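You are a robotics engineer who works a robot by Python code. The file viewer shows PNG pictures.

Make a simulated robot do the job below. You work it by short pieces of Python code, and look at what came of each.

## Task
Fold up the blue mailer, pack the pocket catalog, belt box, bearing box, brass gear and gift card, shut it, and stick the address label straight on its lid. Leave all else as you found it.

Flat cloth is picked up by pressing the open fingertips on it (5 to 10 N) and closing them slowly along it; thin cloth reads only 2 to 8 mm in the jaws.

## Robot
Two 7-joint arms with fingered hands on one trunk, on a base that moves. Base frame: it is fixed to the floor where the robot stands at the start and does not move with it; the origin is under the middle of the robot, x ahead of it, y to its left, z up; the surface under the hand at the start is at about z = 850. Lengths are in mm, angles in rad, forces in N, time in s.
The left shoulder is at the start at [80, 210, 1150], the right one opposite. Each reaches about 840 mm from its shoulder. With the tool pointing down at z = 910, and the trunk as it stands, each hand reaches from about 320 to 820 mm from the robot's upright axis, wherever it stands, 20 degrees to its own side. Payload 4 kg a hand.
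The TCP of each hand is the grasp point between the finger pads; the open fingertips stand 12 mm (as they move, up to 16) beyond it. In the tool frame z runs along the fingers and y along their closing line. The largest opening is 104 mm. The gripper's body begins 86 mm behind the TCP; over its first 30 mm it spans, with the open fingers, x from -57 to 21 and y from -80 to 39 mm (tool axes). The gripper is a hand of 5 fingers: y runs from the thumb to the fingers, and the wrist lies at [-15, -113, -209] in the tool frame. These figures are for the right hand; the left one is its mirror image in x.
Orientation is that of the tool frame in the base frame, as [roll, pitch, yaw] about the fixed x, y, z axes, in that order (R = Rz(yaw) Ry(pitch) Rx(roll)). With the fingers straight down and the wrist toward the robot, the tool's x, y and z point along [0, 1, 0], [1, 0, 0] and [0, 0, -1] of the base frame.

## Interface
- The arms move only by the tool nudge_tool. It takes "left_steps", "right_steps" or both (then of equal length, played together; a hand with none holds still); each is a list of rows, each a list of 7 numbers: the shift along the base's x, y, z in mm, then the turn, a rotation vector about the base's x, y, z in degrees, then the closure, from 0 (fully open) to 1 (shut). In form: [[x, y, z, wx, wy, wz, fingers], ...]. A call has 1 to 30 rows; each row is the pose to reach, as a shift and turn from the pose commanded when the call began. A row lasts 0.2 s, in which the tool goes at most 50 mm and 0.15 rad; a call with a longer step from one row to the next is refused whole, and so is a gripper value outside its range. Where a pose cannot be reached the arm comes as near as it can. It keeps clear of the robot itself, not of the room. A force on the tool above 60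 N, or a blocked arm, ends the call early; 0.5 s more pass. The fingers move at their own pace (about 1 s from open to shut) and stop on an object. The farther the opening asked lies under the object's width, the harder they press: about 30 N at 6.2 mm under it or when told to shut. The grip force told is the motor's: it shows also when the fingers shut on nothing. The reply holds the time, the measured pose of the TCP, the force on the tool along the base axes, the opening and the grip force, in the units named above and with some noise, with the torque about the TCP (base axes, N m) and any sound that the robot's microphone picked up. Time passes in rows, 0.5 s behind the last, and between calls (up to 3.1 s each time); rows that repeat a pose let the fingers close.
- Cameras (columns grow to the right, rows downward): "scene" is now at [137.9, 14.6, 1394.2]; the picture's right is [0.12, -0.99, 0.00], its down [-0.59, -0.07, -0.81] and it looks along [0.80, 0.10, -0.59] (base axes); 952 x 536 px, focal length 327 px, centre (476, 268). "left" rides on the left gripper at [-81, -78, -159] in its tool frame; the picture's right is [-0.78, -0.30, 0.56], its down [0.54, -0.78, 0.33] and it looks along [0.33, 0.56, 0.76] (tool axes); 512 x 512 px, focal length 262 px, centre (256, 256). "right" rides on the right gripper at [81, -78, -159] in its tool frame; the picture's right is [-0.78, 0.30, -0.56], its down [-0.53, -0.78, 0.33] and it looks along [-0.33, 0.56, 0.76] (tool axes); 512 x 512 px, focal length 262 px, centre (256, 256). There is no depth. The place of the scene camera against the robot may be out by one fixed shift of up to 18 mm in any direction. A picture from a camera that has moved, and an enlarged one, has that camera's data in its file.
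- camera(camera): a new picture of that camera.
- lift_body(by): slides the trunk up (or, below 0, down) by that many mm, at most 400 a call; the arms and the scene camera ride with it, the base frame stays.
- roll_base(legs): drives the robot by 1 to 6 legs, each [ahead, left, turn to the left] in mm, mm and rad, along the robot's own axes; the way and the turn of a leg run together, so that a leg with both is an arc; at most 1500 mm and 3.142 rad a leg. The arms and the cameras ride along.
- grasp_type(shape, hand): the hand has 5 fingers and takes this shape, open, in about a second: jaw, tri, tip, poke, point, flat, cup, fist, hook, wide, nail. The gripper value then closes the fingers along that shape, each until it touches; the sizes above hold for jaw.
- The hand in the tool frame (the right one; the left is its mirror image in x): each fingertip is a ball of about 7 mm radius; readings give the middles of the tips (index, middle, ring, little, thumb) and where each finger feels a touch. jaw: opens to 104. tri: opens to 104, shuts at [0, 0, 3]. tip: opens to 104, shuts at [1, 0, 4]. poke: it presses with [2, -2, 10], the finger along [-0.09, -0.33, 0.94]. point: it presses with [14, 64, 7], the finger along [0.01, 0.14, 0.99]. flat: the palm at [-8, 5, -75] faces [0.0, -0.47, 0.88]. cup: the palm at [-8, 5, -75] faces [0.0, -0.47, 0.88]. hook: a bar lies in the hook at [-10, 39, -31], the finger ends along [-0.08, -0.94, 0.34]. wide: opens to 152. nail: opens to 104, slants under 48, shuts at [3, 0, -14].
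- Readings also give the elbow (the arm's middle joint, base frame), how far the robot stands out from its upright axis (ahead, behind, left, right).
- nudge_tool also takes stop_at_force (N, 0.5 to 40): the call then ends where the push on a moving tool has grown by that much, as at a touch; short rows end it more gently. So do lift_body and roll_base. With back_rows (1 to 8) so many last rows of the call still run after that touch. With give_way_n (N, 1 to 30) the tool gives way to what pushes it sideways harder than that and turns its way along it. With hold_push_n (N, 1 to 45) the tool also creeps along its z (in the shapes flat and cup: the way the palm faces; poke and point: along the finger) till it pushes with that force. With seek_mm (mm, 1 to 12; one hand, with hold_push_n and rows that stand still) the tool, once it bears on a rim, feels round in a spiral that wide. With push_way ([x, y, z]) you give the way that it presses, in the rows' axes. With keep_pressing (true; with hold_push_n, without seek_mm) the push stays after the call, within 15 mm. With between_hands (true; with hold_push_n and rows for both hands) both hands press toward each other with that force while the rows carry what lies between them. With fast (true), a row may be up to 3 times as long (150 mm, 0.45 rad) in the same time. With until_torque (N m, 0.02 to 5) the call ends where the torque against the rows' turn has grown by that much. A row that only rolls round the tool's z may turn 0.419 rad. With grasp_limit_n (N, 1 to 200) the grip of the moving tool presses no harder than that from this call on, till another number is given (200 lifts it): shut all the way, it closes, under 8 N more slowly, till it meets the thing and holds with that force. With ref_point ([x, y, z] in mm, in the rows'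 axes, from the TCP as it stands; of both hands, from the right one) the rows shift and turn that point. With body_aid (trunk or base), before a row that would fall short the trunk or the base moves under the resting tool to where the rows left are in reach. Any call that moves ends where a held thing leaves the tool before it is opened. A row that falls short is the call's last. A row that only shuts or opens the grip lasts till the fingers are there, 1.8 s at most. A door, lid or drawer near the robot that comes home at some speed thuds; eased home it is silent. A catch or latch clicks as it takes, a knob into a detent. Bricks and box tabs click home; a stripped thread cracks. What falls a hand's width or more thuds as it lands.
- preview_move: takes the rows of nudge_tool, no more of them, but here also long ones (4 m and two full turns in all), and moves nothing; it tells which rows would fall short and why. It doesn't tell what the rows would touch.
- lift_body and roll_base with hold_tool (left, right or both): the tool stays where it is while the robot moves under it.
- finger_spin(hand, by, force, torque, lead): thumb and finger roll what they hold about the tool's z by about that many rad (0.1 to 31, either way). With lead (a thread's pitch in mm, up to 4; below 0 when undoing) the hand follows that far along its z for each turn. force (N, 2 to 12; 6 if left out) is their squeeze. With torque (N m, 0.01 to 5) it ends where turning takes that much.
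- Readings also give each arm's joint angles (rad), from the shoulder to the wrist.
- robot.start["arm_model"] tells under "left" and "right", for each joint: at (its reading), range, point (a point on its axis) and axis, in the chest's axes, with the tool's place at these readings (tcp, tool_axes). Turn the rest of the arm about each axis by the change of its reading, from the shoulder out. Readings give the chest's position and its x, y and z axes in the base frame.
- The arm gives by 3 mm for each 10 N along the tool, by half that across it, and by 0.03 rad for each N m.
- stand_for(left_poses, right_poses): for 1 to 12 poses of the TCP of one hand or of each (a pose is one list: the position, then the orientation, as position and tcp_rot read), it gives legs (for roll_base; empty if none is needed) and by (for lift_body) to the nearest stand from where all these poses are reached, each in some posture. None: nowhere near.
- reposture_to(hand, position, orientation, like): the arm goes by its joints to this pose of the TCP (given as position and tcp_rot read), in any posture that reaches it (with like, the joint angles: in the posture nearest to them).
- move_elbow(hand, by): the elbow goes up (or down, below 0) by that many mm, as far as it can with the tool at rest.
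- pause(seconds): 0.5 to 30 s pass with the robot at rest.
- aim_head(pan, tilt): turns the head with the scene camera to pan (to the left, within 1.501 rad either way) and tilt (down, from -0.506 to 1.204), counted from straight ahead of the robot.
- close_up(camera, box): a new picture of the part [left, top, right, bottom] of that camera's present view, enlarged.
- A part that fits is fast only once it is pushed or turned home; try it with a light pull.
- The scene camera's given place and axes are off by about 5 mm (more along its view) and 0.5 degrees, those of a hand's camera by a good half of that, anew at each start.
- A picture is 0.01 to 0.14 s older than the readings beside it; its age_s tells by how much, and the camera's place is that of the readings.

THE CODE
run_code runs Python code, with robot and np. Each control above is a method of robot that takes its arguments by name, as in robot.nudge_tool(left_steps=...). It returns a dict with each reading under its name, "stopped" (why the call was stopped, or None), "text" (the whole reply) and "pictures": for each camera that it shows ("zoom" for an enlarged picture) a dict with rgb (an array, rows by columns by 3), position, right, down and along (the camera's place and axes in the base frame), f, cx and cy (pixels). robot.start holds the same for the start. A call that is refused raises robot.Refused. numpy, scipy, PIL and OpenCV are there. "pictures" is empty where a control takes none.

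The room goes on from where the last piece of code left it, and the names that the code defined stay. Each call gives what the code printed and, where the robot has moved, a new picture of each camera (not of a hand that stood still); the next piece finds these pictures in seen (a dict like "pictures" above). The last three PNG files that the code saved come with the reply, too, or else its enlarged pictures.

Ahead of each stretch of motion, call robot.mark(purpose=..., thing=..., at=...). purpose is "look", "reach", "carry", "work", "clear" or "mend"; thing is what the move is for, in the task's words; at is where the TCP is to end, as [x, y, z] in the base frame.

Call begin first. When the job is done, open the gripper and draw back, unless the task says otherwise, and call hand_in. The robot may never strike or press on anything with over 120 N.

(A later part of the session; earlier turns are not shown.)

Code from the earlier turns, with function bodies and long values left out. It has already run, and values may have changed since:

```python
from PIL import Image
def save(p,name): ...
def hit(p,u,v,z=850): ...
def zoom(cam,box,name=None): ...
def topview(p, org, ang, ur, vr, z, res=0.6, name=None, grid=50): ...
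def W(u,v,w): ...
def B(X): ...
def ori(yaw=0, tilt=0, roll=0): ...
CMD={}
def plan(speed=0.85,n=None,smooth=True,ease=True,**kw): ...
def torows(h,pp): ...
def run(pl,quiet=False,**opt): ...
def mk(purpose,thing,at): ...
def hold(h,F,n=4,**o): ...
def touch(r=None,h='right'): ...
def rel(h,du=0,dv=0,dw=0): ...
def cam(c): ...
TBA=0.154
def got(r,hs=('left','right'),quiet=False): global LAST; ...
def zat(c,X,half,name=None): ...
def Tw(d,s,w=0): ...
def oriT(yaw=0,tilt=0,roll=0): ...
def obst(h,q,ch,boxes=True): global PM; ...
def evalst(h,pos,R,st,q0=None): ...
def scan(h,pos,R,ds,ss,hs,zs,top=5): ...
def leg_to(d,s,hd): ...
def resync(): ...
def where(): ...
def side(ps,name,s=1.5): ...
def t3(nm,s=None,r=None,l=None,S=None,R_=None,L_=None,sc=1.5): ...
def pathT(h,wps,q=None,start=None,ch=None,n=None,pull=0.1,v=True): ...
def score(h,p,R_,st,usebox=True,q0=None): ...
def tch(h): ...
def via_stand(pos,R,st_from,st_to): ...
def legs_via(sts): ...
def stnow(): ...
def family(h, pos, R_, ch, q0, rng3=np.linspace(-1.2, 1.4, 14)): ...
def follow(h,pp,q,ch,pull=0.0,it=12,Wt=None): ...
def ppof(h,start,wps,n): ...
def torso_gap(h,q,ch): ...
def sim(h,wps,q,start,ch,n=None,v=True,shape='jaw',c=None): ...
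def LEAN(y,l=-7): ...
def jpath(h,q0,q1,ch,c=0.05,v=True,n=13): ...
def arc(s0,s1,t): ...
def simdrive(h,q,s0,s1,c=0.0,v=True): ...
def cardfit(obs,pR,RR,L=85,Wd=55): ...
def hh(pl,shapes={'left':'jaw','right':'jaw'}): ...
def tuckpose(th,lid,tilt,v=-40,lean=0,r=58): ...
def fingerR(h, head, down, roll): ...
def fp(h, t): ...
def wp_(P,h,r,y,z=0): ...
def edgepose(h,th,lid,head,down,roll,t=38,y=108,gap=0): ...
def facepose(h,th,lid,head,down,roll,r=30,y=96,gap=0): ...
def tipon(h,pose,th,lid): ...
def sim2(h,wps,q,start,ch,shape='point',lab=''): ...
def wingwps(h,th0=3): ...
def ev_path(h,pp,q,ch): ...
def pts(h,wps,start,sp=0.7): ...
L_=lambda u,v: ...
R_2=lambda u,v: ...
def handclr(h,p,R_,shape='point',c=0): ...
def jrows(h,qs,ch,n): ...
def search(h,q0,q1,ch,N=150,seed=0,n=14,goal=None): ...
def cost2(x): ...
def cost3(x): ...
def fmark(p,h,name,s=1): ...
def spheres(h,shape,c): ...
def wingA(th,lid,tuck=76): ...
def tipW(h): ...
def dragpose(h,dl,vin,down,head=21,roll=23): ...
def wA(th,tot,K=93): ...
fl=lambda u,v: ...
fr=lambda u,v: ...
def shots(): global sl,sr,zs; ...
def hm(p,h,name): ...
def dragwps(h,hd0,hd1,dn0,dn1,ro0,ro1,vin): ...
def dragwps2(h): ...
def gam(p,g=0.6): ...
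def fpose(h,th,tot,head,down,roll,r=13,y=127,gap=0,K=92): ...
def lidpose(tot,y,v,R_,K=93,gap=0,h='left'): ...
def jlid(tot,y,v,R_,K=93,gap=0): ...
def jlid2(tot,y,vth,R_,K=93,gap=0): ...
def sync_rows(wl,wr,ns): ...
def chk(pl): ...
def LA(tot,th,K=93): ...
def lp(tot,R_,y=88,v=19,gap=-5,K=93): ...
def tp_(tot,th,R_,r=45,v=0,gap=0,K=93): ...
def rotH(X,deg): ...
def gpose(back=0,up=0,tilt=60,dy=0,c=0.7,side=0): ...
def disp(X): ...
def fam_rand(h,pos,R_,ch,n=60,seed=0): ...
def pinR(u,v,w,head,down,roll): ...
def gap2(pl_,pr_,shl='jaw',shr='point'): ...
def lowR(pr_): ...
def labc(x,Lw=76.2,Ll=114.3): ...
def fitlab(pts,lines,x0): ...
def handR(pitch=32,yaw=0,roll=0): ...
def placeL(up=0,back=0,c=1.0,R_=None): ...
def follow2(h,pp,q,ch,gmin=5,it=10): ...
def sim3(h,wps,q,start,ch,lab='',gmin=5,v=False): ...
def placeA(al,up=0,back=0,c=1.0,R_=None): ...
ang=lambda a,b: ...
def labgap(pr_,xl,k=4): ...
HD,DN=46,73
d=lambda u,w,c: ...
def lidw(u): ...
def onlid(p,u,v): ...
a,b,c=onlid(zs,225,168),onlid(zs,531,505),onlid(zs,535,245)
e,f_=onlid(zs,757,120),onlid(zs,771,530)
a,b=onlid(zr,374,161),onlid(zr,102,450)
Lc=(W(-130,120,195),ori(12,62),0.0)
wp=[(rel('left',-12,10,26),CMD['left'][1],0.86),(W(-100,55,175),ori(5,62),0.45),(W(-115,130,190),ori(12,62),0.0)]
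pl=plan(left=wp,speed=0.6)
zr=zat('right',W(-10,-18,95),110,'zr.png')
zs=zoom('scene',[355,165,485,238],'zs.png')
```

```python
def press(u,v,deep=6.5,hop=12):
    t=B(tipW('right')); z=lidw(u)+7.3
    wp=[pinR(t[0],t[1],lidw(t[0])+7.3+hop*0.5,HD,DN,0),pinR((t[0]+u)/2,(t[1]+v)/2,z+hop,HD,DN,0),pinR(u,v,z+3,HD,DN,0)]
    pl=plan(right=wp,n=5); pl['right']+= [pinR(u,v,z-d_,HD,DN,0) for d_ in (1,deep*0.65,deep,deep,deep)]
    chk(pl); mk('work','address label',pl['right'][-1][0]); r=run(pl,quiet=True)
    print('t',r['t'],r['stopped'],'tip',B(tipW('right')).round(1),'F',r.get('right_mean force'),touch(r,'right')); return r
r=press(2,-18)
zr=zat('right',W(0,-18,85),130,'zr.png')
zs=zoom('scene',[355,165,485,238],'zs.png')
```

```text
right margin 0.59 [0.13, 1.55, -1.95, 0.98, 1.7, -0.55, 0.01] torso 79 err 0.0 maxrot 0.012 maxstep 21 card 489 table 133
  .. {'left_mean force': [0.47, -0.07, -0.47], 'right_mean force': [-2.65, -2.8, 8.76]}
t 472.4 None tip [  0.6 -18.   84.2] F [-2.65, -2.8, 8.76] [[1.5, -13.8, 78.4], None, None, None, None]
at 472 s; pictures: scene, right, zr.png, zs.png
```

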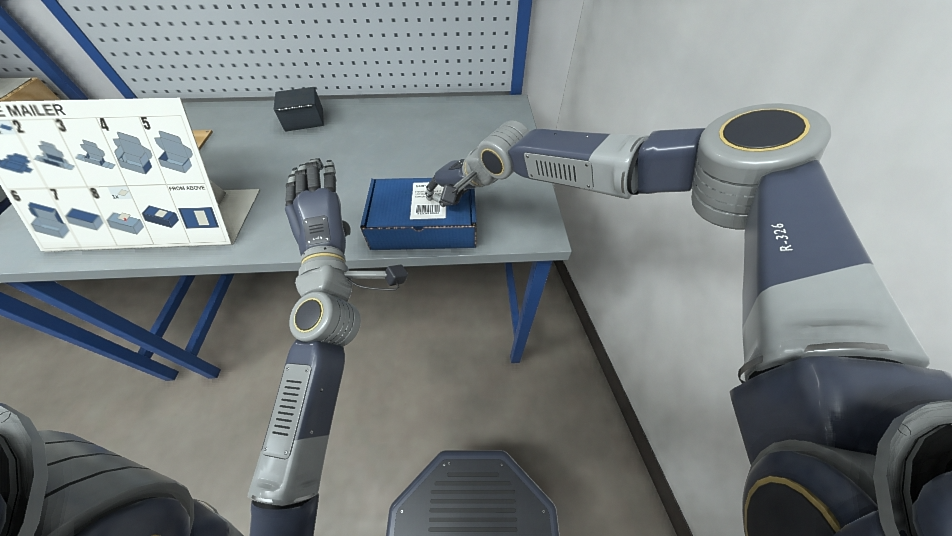

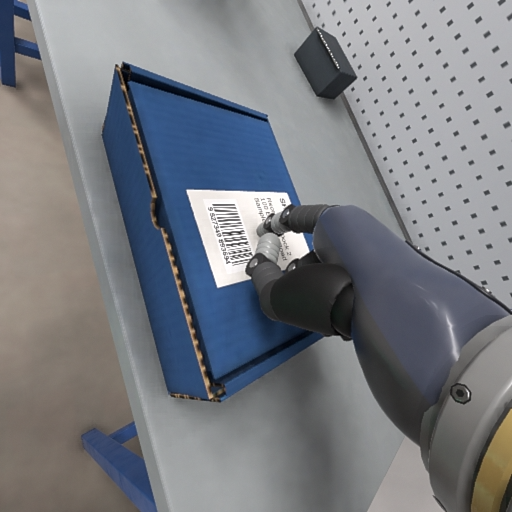

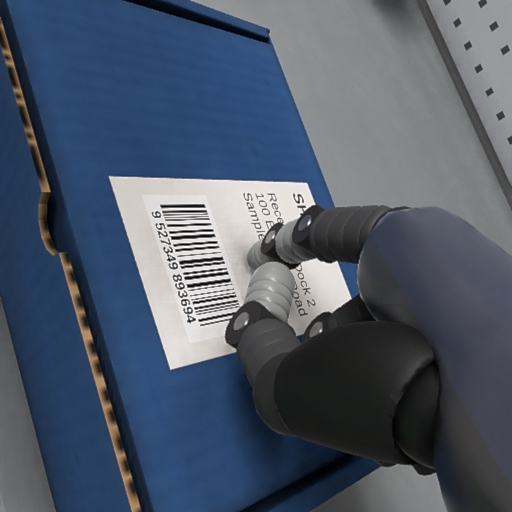

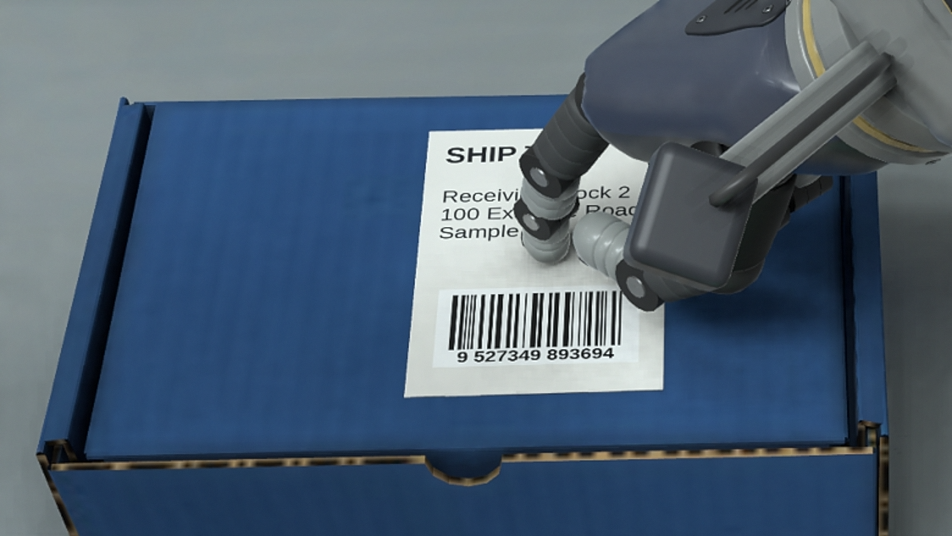

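```python
for u,v in [(-41,7),(-41,-43),(47,-43),(47,7)]:
    r=press(u,v,deep=6.0)
    if r['stopped']: break
zr=zat('right',W(0,-18,85),130,'zr.png')
zs=zoom('scene',[355,165,485,238],'zs.png')
```

```text
right margin 0.51 [0.12, 1.63, -2.05, 1.16, 1.53, -0.49, 0.34] torso 84 err 0.0 maxrot 0.000 maxstep 21 card 473 table 133
  .. {'left_mean force': [0.22, 0.15, 0.14], 'right_mean force': [-1.49, -1.58, 5.6]}
t 474.6 None tip [-39.5   7.5  82.3] F [-1.49, -1.58, 5.6] [[-40.0, 13.2, 76.6], None, None, None, None]
right margin 0.50 [0.26, 1.63, -2.04, 1.25, 1.55, -0.47, 0.25] torso 85 err 0.0 maxrot 0.000 maxstep 22 card 473 table 133
  .. {'left_mean force': [0.06, 0.36, 0.18], 'right_mean force': [-1.86, -2.14, 7.14]}
t 476.9 None tip [-41.6 -43.8  82.3] F [-1.86, -2.14, 7.14] [[-40.3, -39.8, 77.2], None, None, None, None]
right margin 0.50 [0.09, 1.48, -1.83, 0.72, 1.85, -0.64, -0.32] torso 83 err 0.0 maxrot 0.000 maxstep 35 card 513 table 134
  .. {'left_mean force': [-0.58, 0.41, 0.1], 'right_mean force': [-2.79, -1.65, 8.34]}
t 479.1 None tip [ 46.5 -42.3  85.1] F [-2.79, -1.65, 8.34] [[47.7, -37.2, 79.9], None, None, None, None]
right margin 0.56 [-0.06, 1.46, -1.82, 0.59, 1.84, -0.65, -0.29] torso 72 err 0.0 maxrot 0.000 maxstep 21 card 463 table 134
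  .. {'left_mean force': [0.03, 0.12, -0.42], 'right_mean force': [-2.38, -2.24, 8.1]}
t 481.1 None tip [45.9  6.1 85.8] F [-2.38, -2.24, 8.1] [[45.8, 10.8, 80.3], None, None, None, None]
at 481 s; pictures: scene, right, zr.png, zs.png
```

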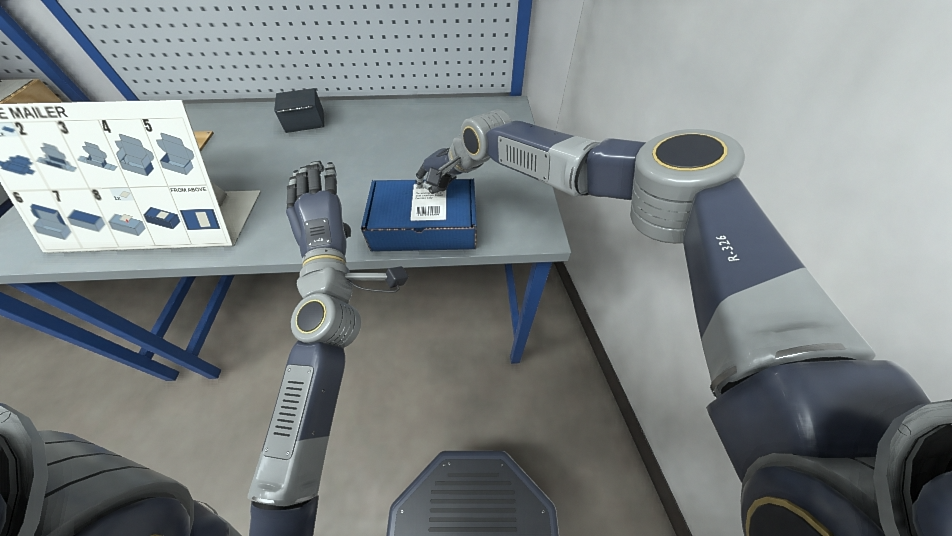

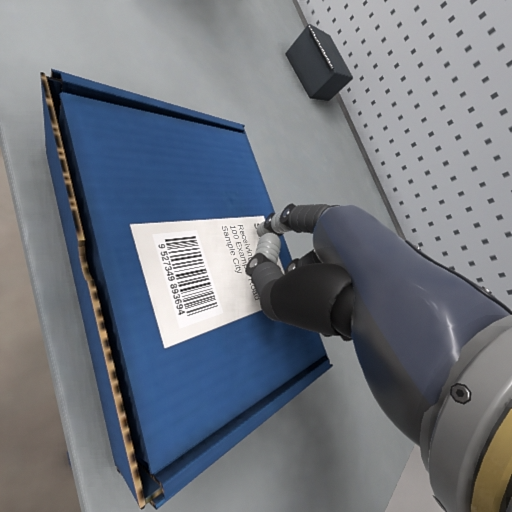

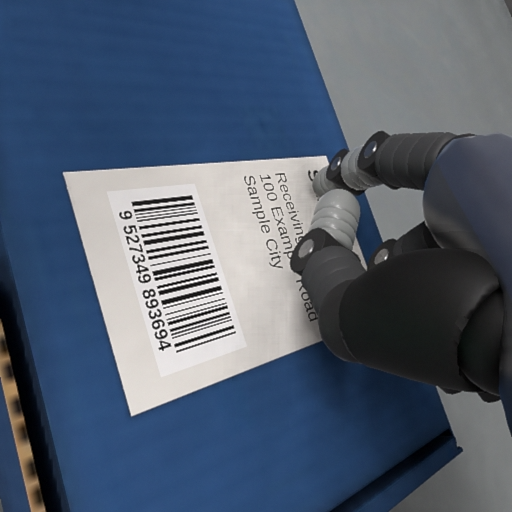

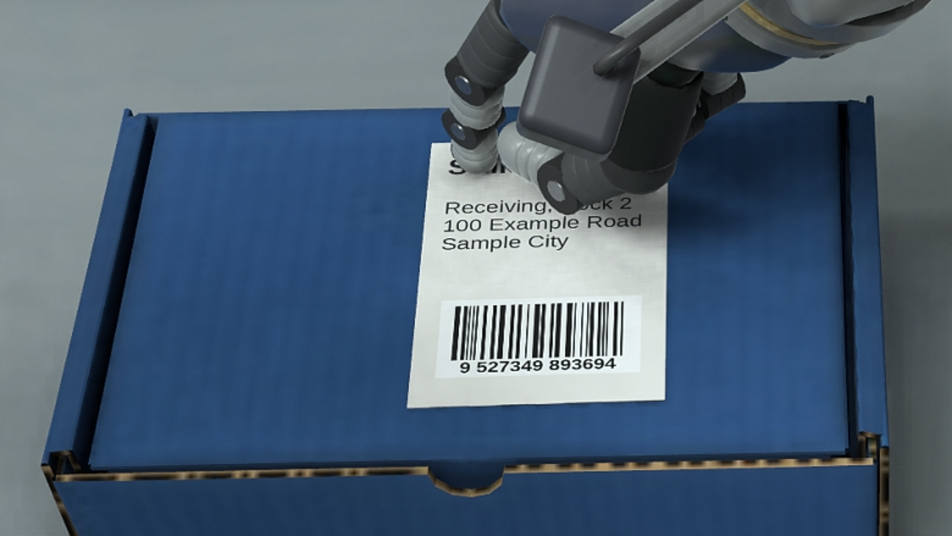

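```python
z0=zoom('scene',[400,175,480,225],'za.png')
z=lidw(46)+7.3
pl={'right':[pinR(46.5,7,z-3.5,HD,DN,0)]+[pinR(46.5,v,z-2.8,HD,DN,0) for v in (5,2,-1,-4,-7)]}
mk('work','address label',pl['right'][-1][0]); r=run(pl,stop_at_force=None) if False else run(pl)
print(B(tipW('right')))
z1=zoom('scene',[400,175,480,225],'zb.png')
```

```text
t 482.8 stopped:  {}
L [-114.   129.6  188.3] yaw 12 roll -0 tilt 62 F [ 0.1 -0.   0. ] gap 103.7 grip 0.2 elb [-636.   127.    91.3] q [-0.3, -0.12, 0.22, 1.95, 1.83, 0.34, -1.87]
R [ 12.7 -60.3  83. ] yaw 46 roll -4 tilt 2 F [0.9 1.7 3.2] gap 0.0 grip 0.0 elb [-297.7 -338.3  362. ] q [0.01, 1.48, -1.83, 0.68, 1.81, -0.64, -0.24]
  touch right [[48.4, -2.3, 80.4], None, None, None, None]
[47.1 -4.4 85.3]
at 483 s; pictures: scene, right, za.png, zb.png
```

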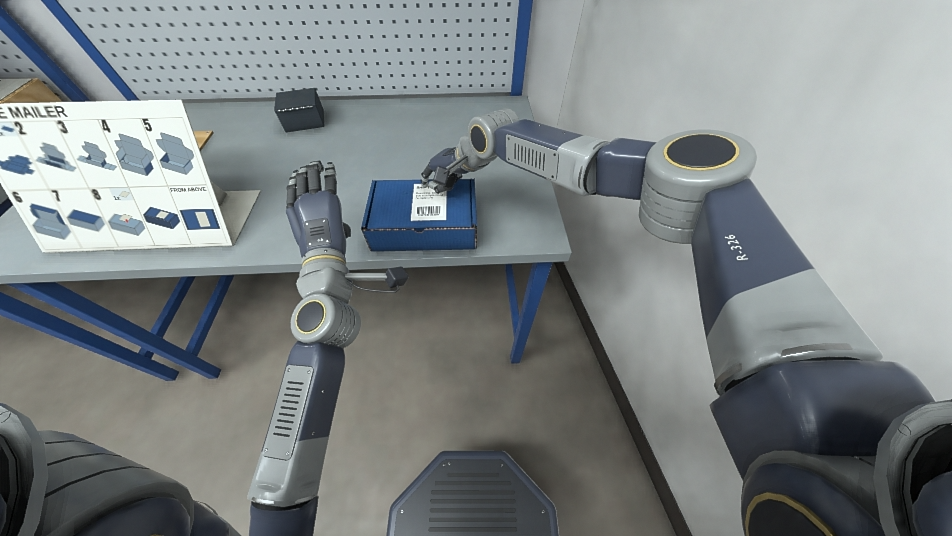

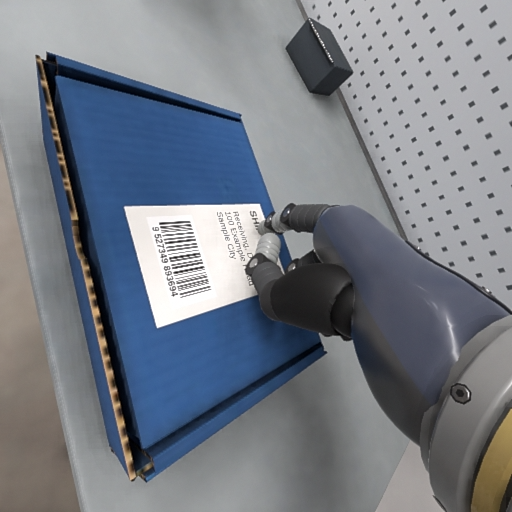

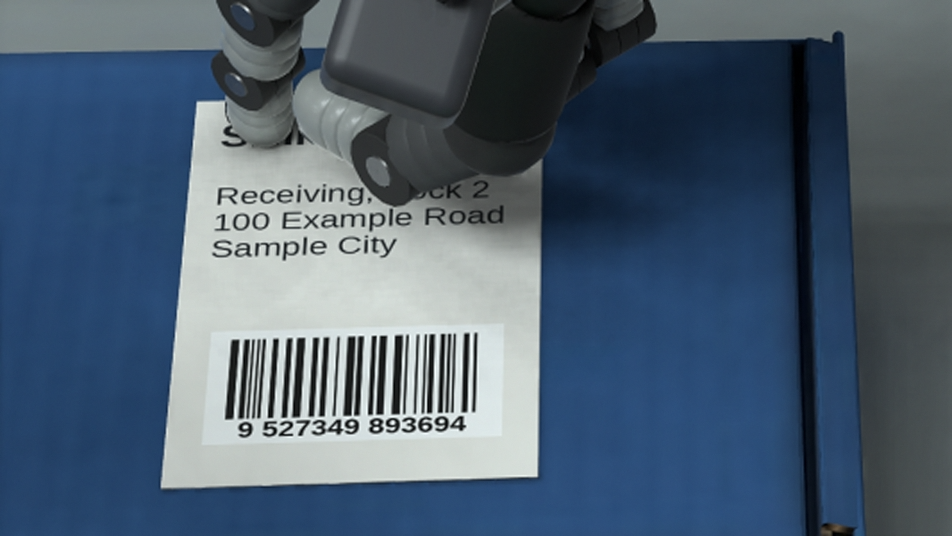

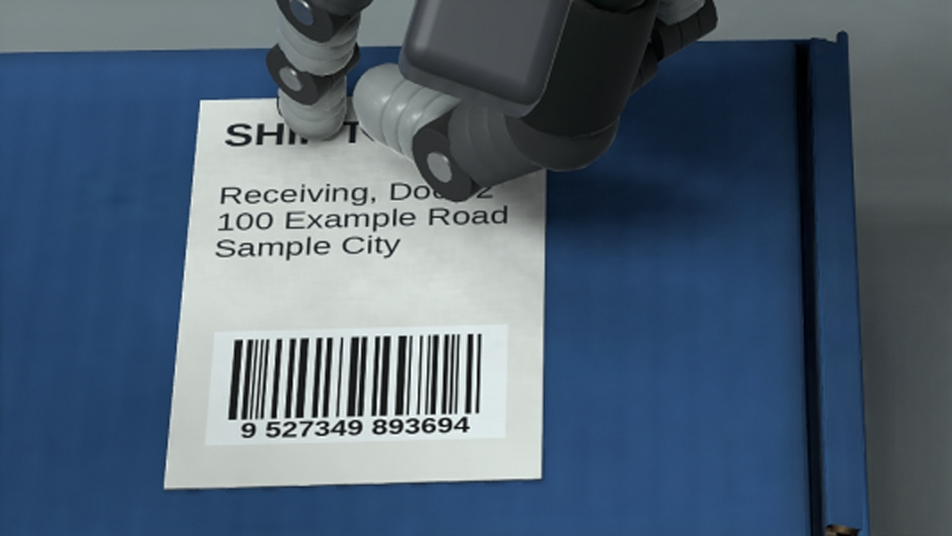

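```python
wp=[pinR(42,-14,115,HD,DN,0),pinR(-10,-120,200,42,66,0),pinR(-70,-190,225,40,60,0)]
pl=plan(right=wp,speed=0.7); chk(pl); print(hh(pl,{'left':'jaw','right':'point'}))
mk('clear','blue mailer',wp[-1][0]); r=run(pl)
r=got(robot.grasp_type(shape='jaw',hand='right')); resync()
zs=zoom('scene',[355,165,485,255],'zs.png'); zr=zat('right',W(0,0,60),130,'zr.png'); zl=zat('left',W(0,0,60),130,'zl.png')
```

```text
right margin 0.32 [0.89, 1.84, -1.84, 1.71, 1.64, -0.36, 0.13] torso 78 err 0.0 maxrot 0.042 maxstep 39 card 480 table 152
[128. 135. 145. 161. 180. 198. 216. 232. 240.]
t 485.2 stopped:  {}
L [-112.3  127.6  187.2] yaw 12 roll 0 tilt 62 F [ 0.   0.9 -0.3] gap 103.7 grip 0.0 elb [-631.5  129.3   87.3] q [-0.33, -0.12, 0.25, 1.96, 1.89, 0.35, -1.93]
R [-106.6 -238.6  207.4] yaw 39 roll -4 tilt 15 F [ 0.4  0.4 -0.2] gap 0.0 grip 0.1 elb [-438.1 -557.9  429. ] q [0.92, 1.73, -1.7, 1.72, 1.52, -0.52, 0.16]
t 486.1 stopped:  {}
L [-112.5  127.4  187.2] yaw 12 roll 0 tilt 62 F [-0.7  0.2  0.9] gap 103.7 grip 0.1 elb [-631.5  129.3   87.3] q [-0.33, -0.12, 0.25, 1.96, 1.89, 0.35, -1.93]
R [-106.6 -238.6  207.2] yaw 39 roll -4 tilt 15 F [ 0.1 -0.7  0.6] gap 95.4 grip 0.2 elb [-438.1 -557.9  429. ] q [0.92, 1.73, -1.7, 1.72, 1.52, -0.52, 0.15]
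at 487 s; pictures: scene, right, zs.png, zr.png, zl.png
```

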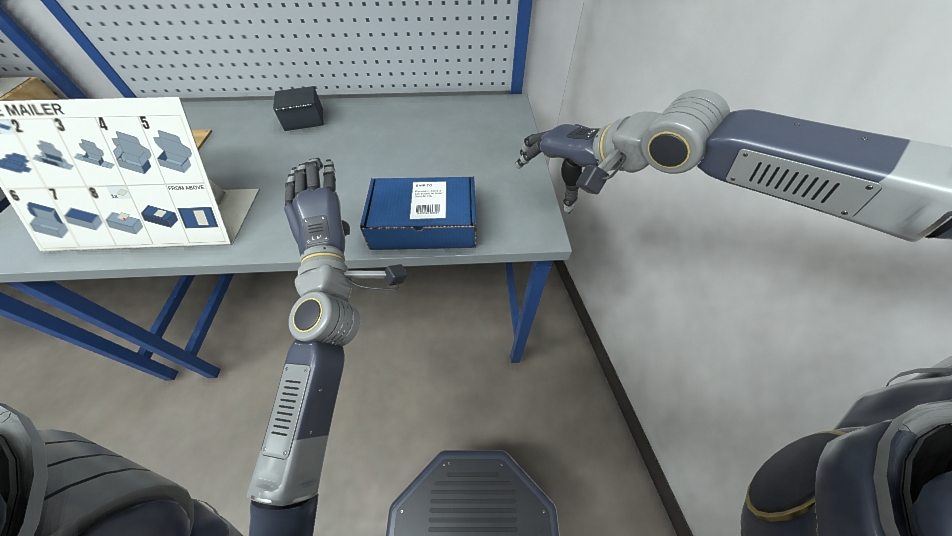

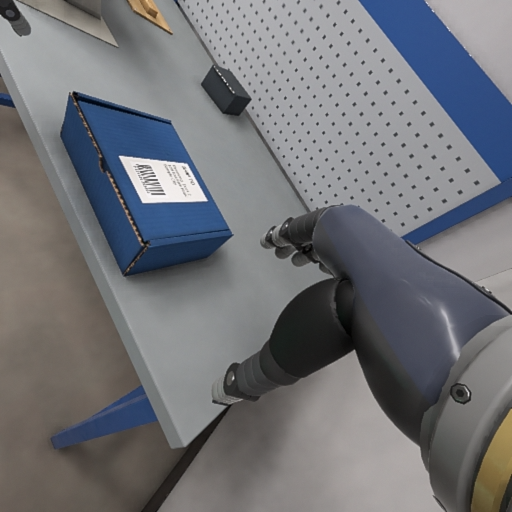

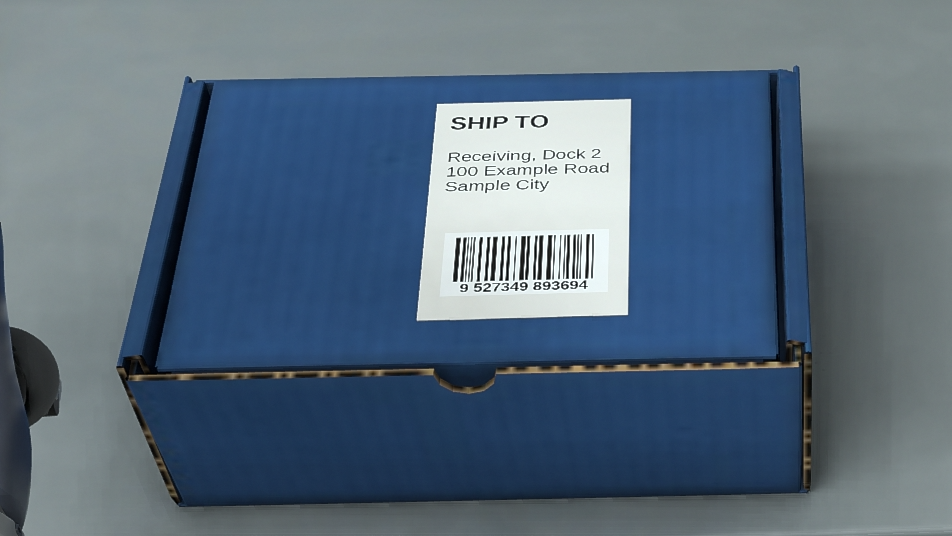

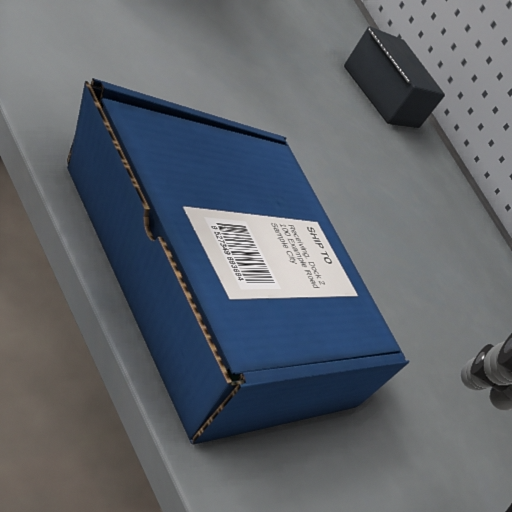

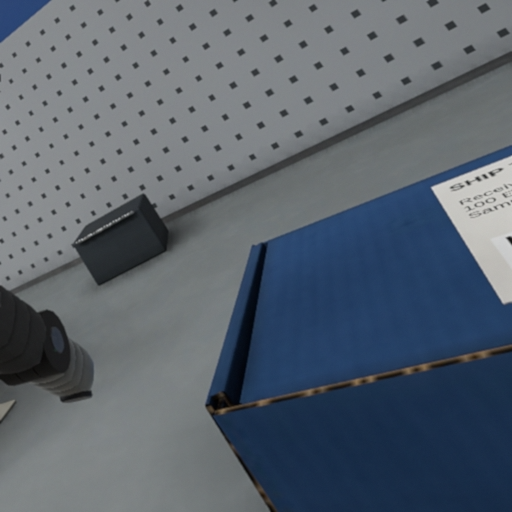

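```python
C=[onlid(zs,*p) for p in [(437,104),(631,99),(628,315),(417,321)]]; D=[onlid(zs,*p) for p in [(211,84),(770,73),(778,359),(158,368)]]
an=lambda a,b: np.degrees(np.arctan2(a[1]-b[1],a[0]-b[0]))
print(np.round(C,1),np.round(D,1),'label',an(C[0],C[3]),an(C[1],C[2]),'lid',an(D[0],D[3]),an(D[1],D[2]))
p0=robot.start['pictures']['scene']; save(p0,'start.png'); ps=cam('scene')
I0=topview(p0,Tw(0,0),TBA,(-50,750),(-450,1000),850,res=1.6,grid=0); I1=topview(ps,Tw(0,0),TBA,(-50,750),(-450,1000),850,res=1.6,grid=0)
Image.fromarray(np.vstack([np.array(I0),np.array(I1)])).save('cmp.png')
```

```text
[[ 59.2  20.6  81.7]
 [ 60.5 -55.2  81.7]
 [-55.9 -56.   80.2]
 [-57.   19.2  80.1]] [[  73.   110.3   81.9]
 [  74.9 -110.2   81.9]
 [ -78.5 -109.3   79.9]
 [ -77.4  107.8   79.9]] label 0.6881671562872966 0.4068351428433261 lid 0.9544196132069501 -0.3558641968807787
at 489 s; pictures: start.png, cmp.png
```

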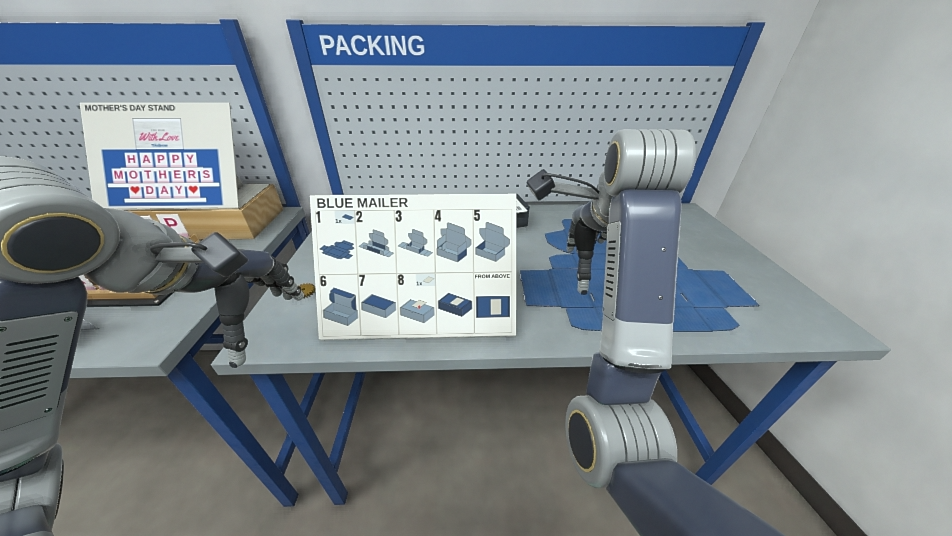

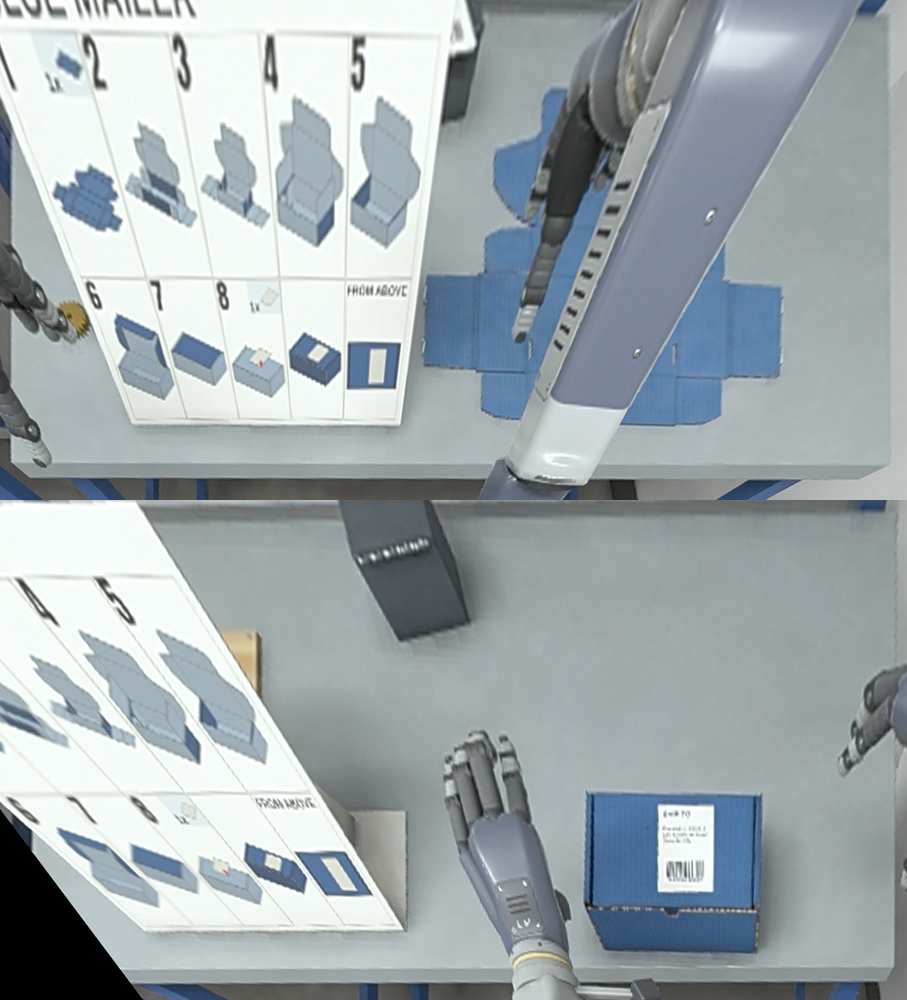

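Request:
hand_in()

```text
Handed in.
```

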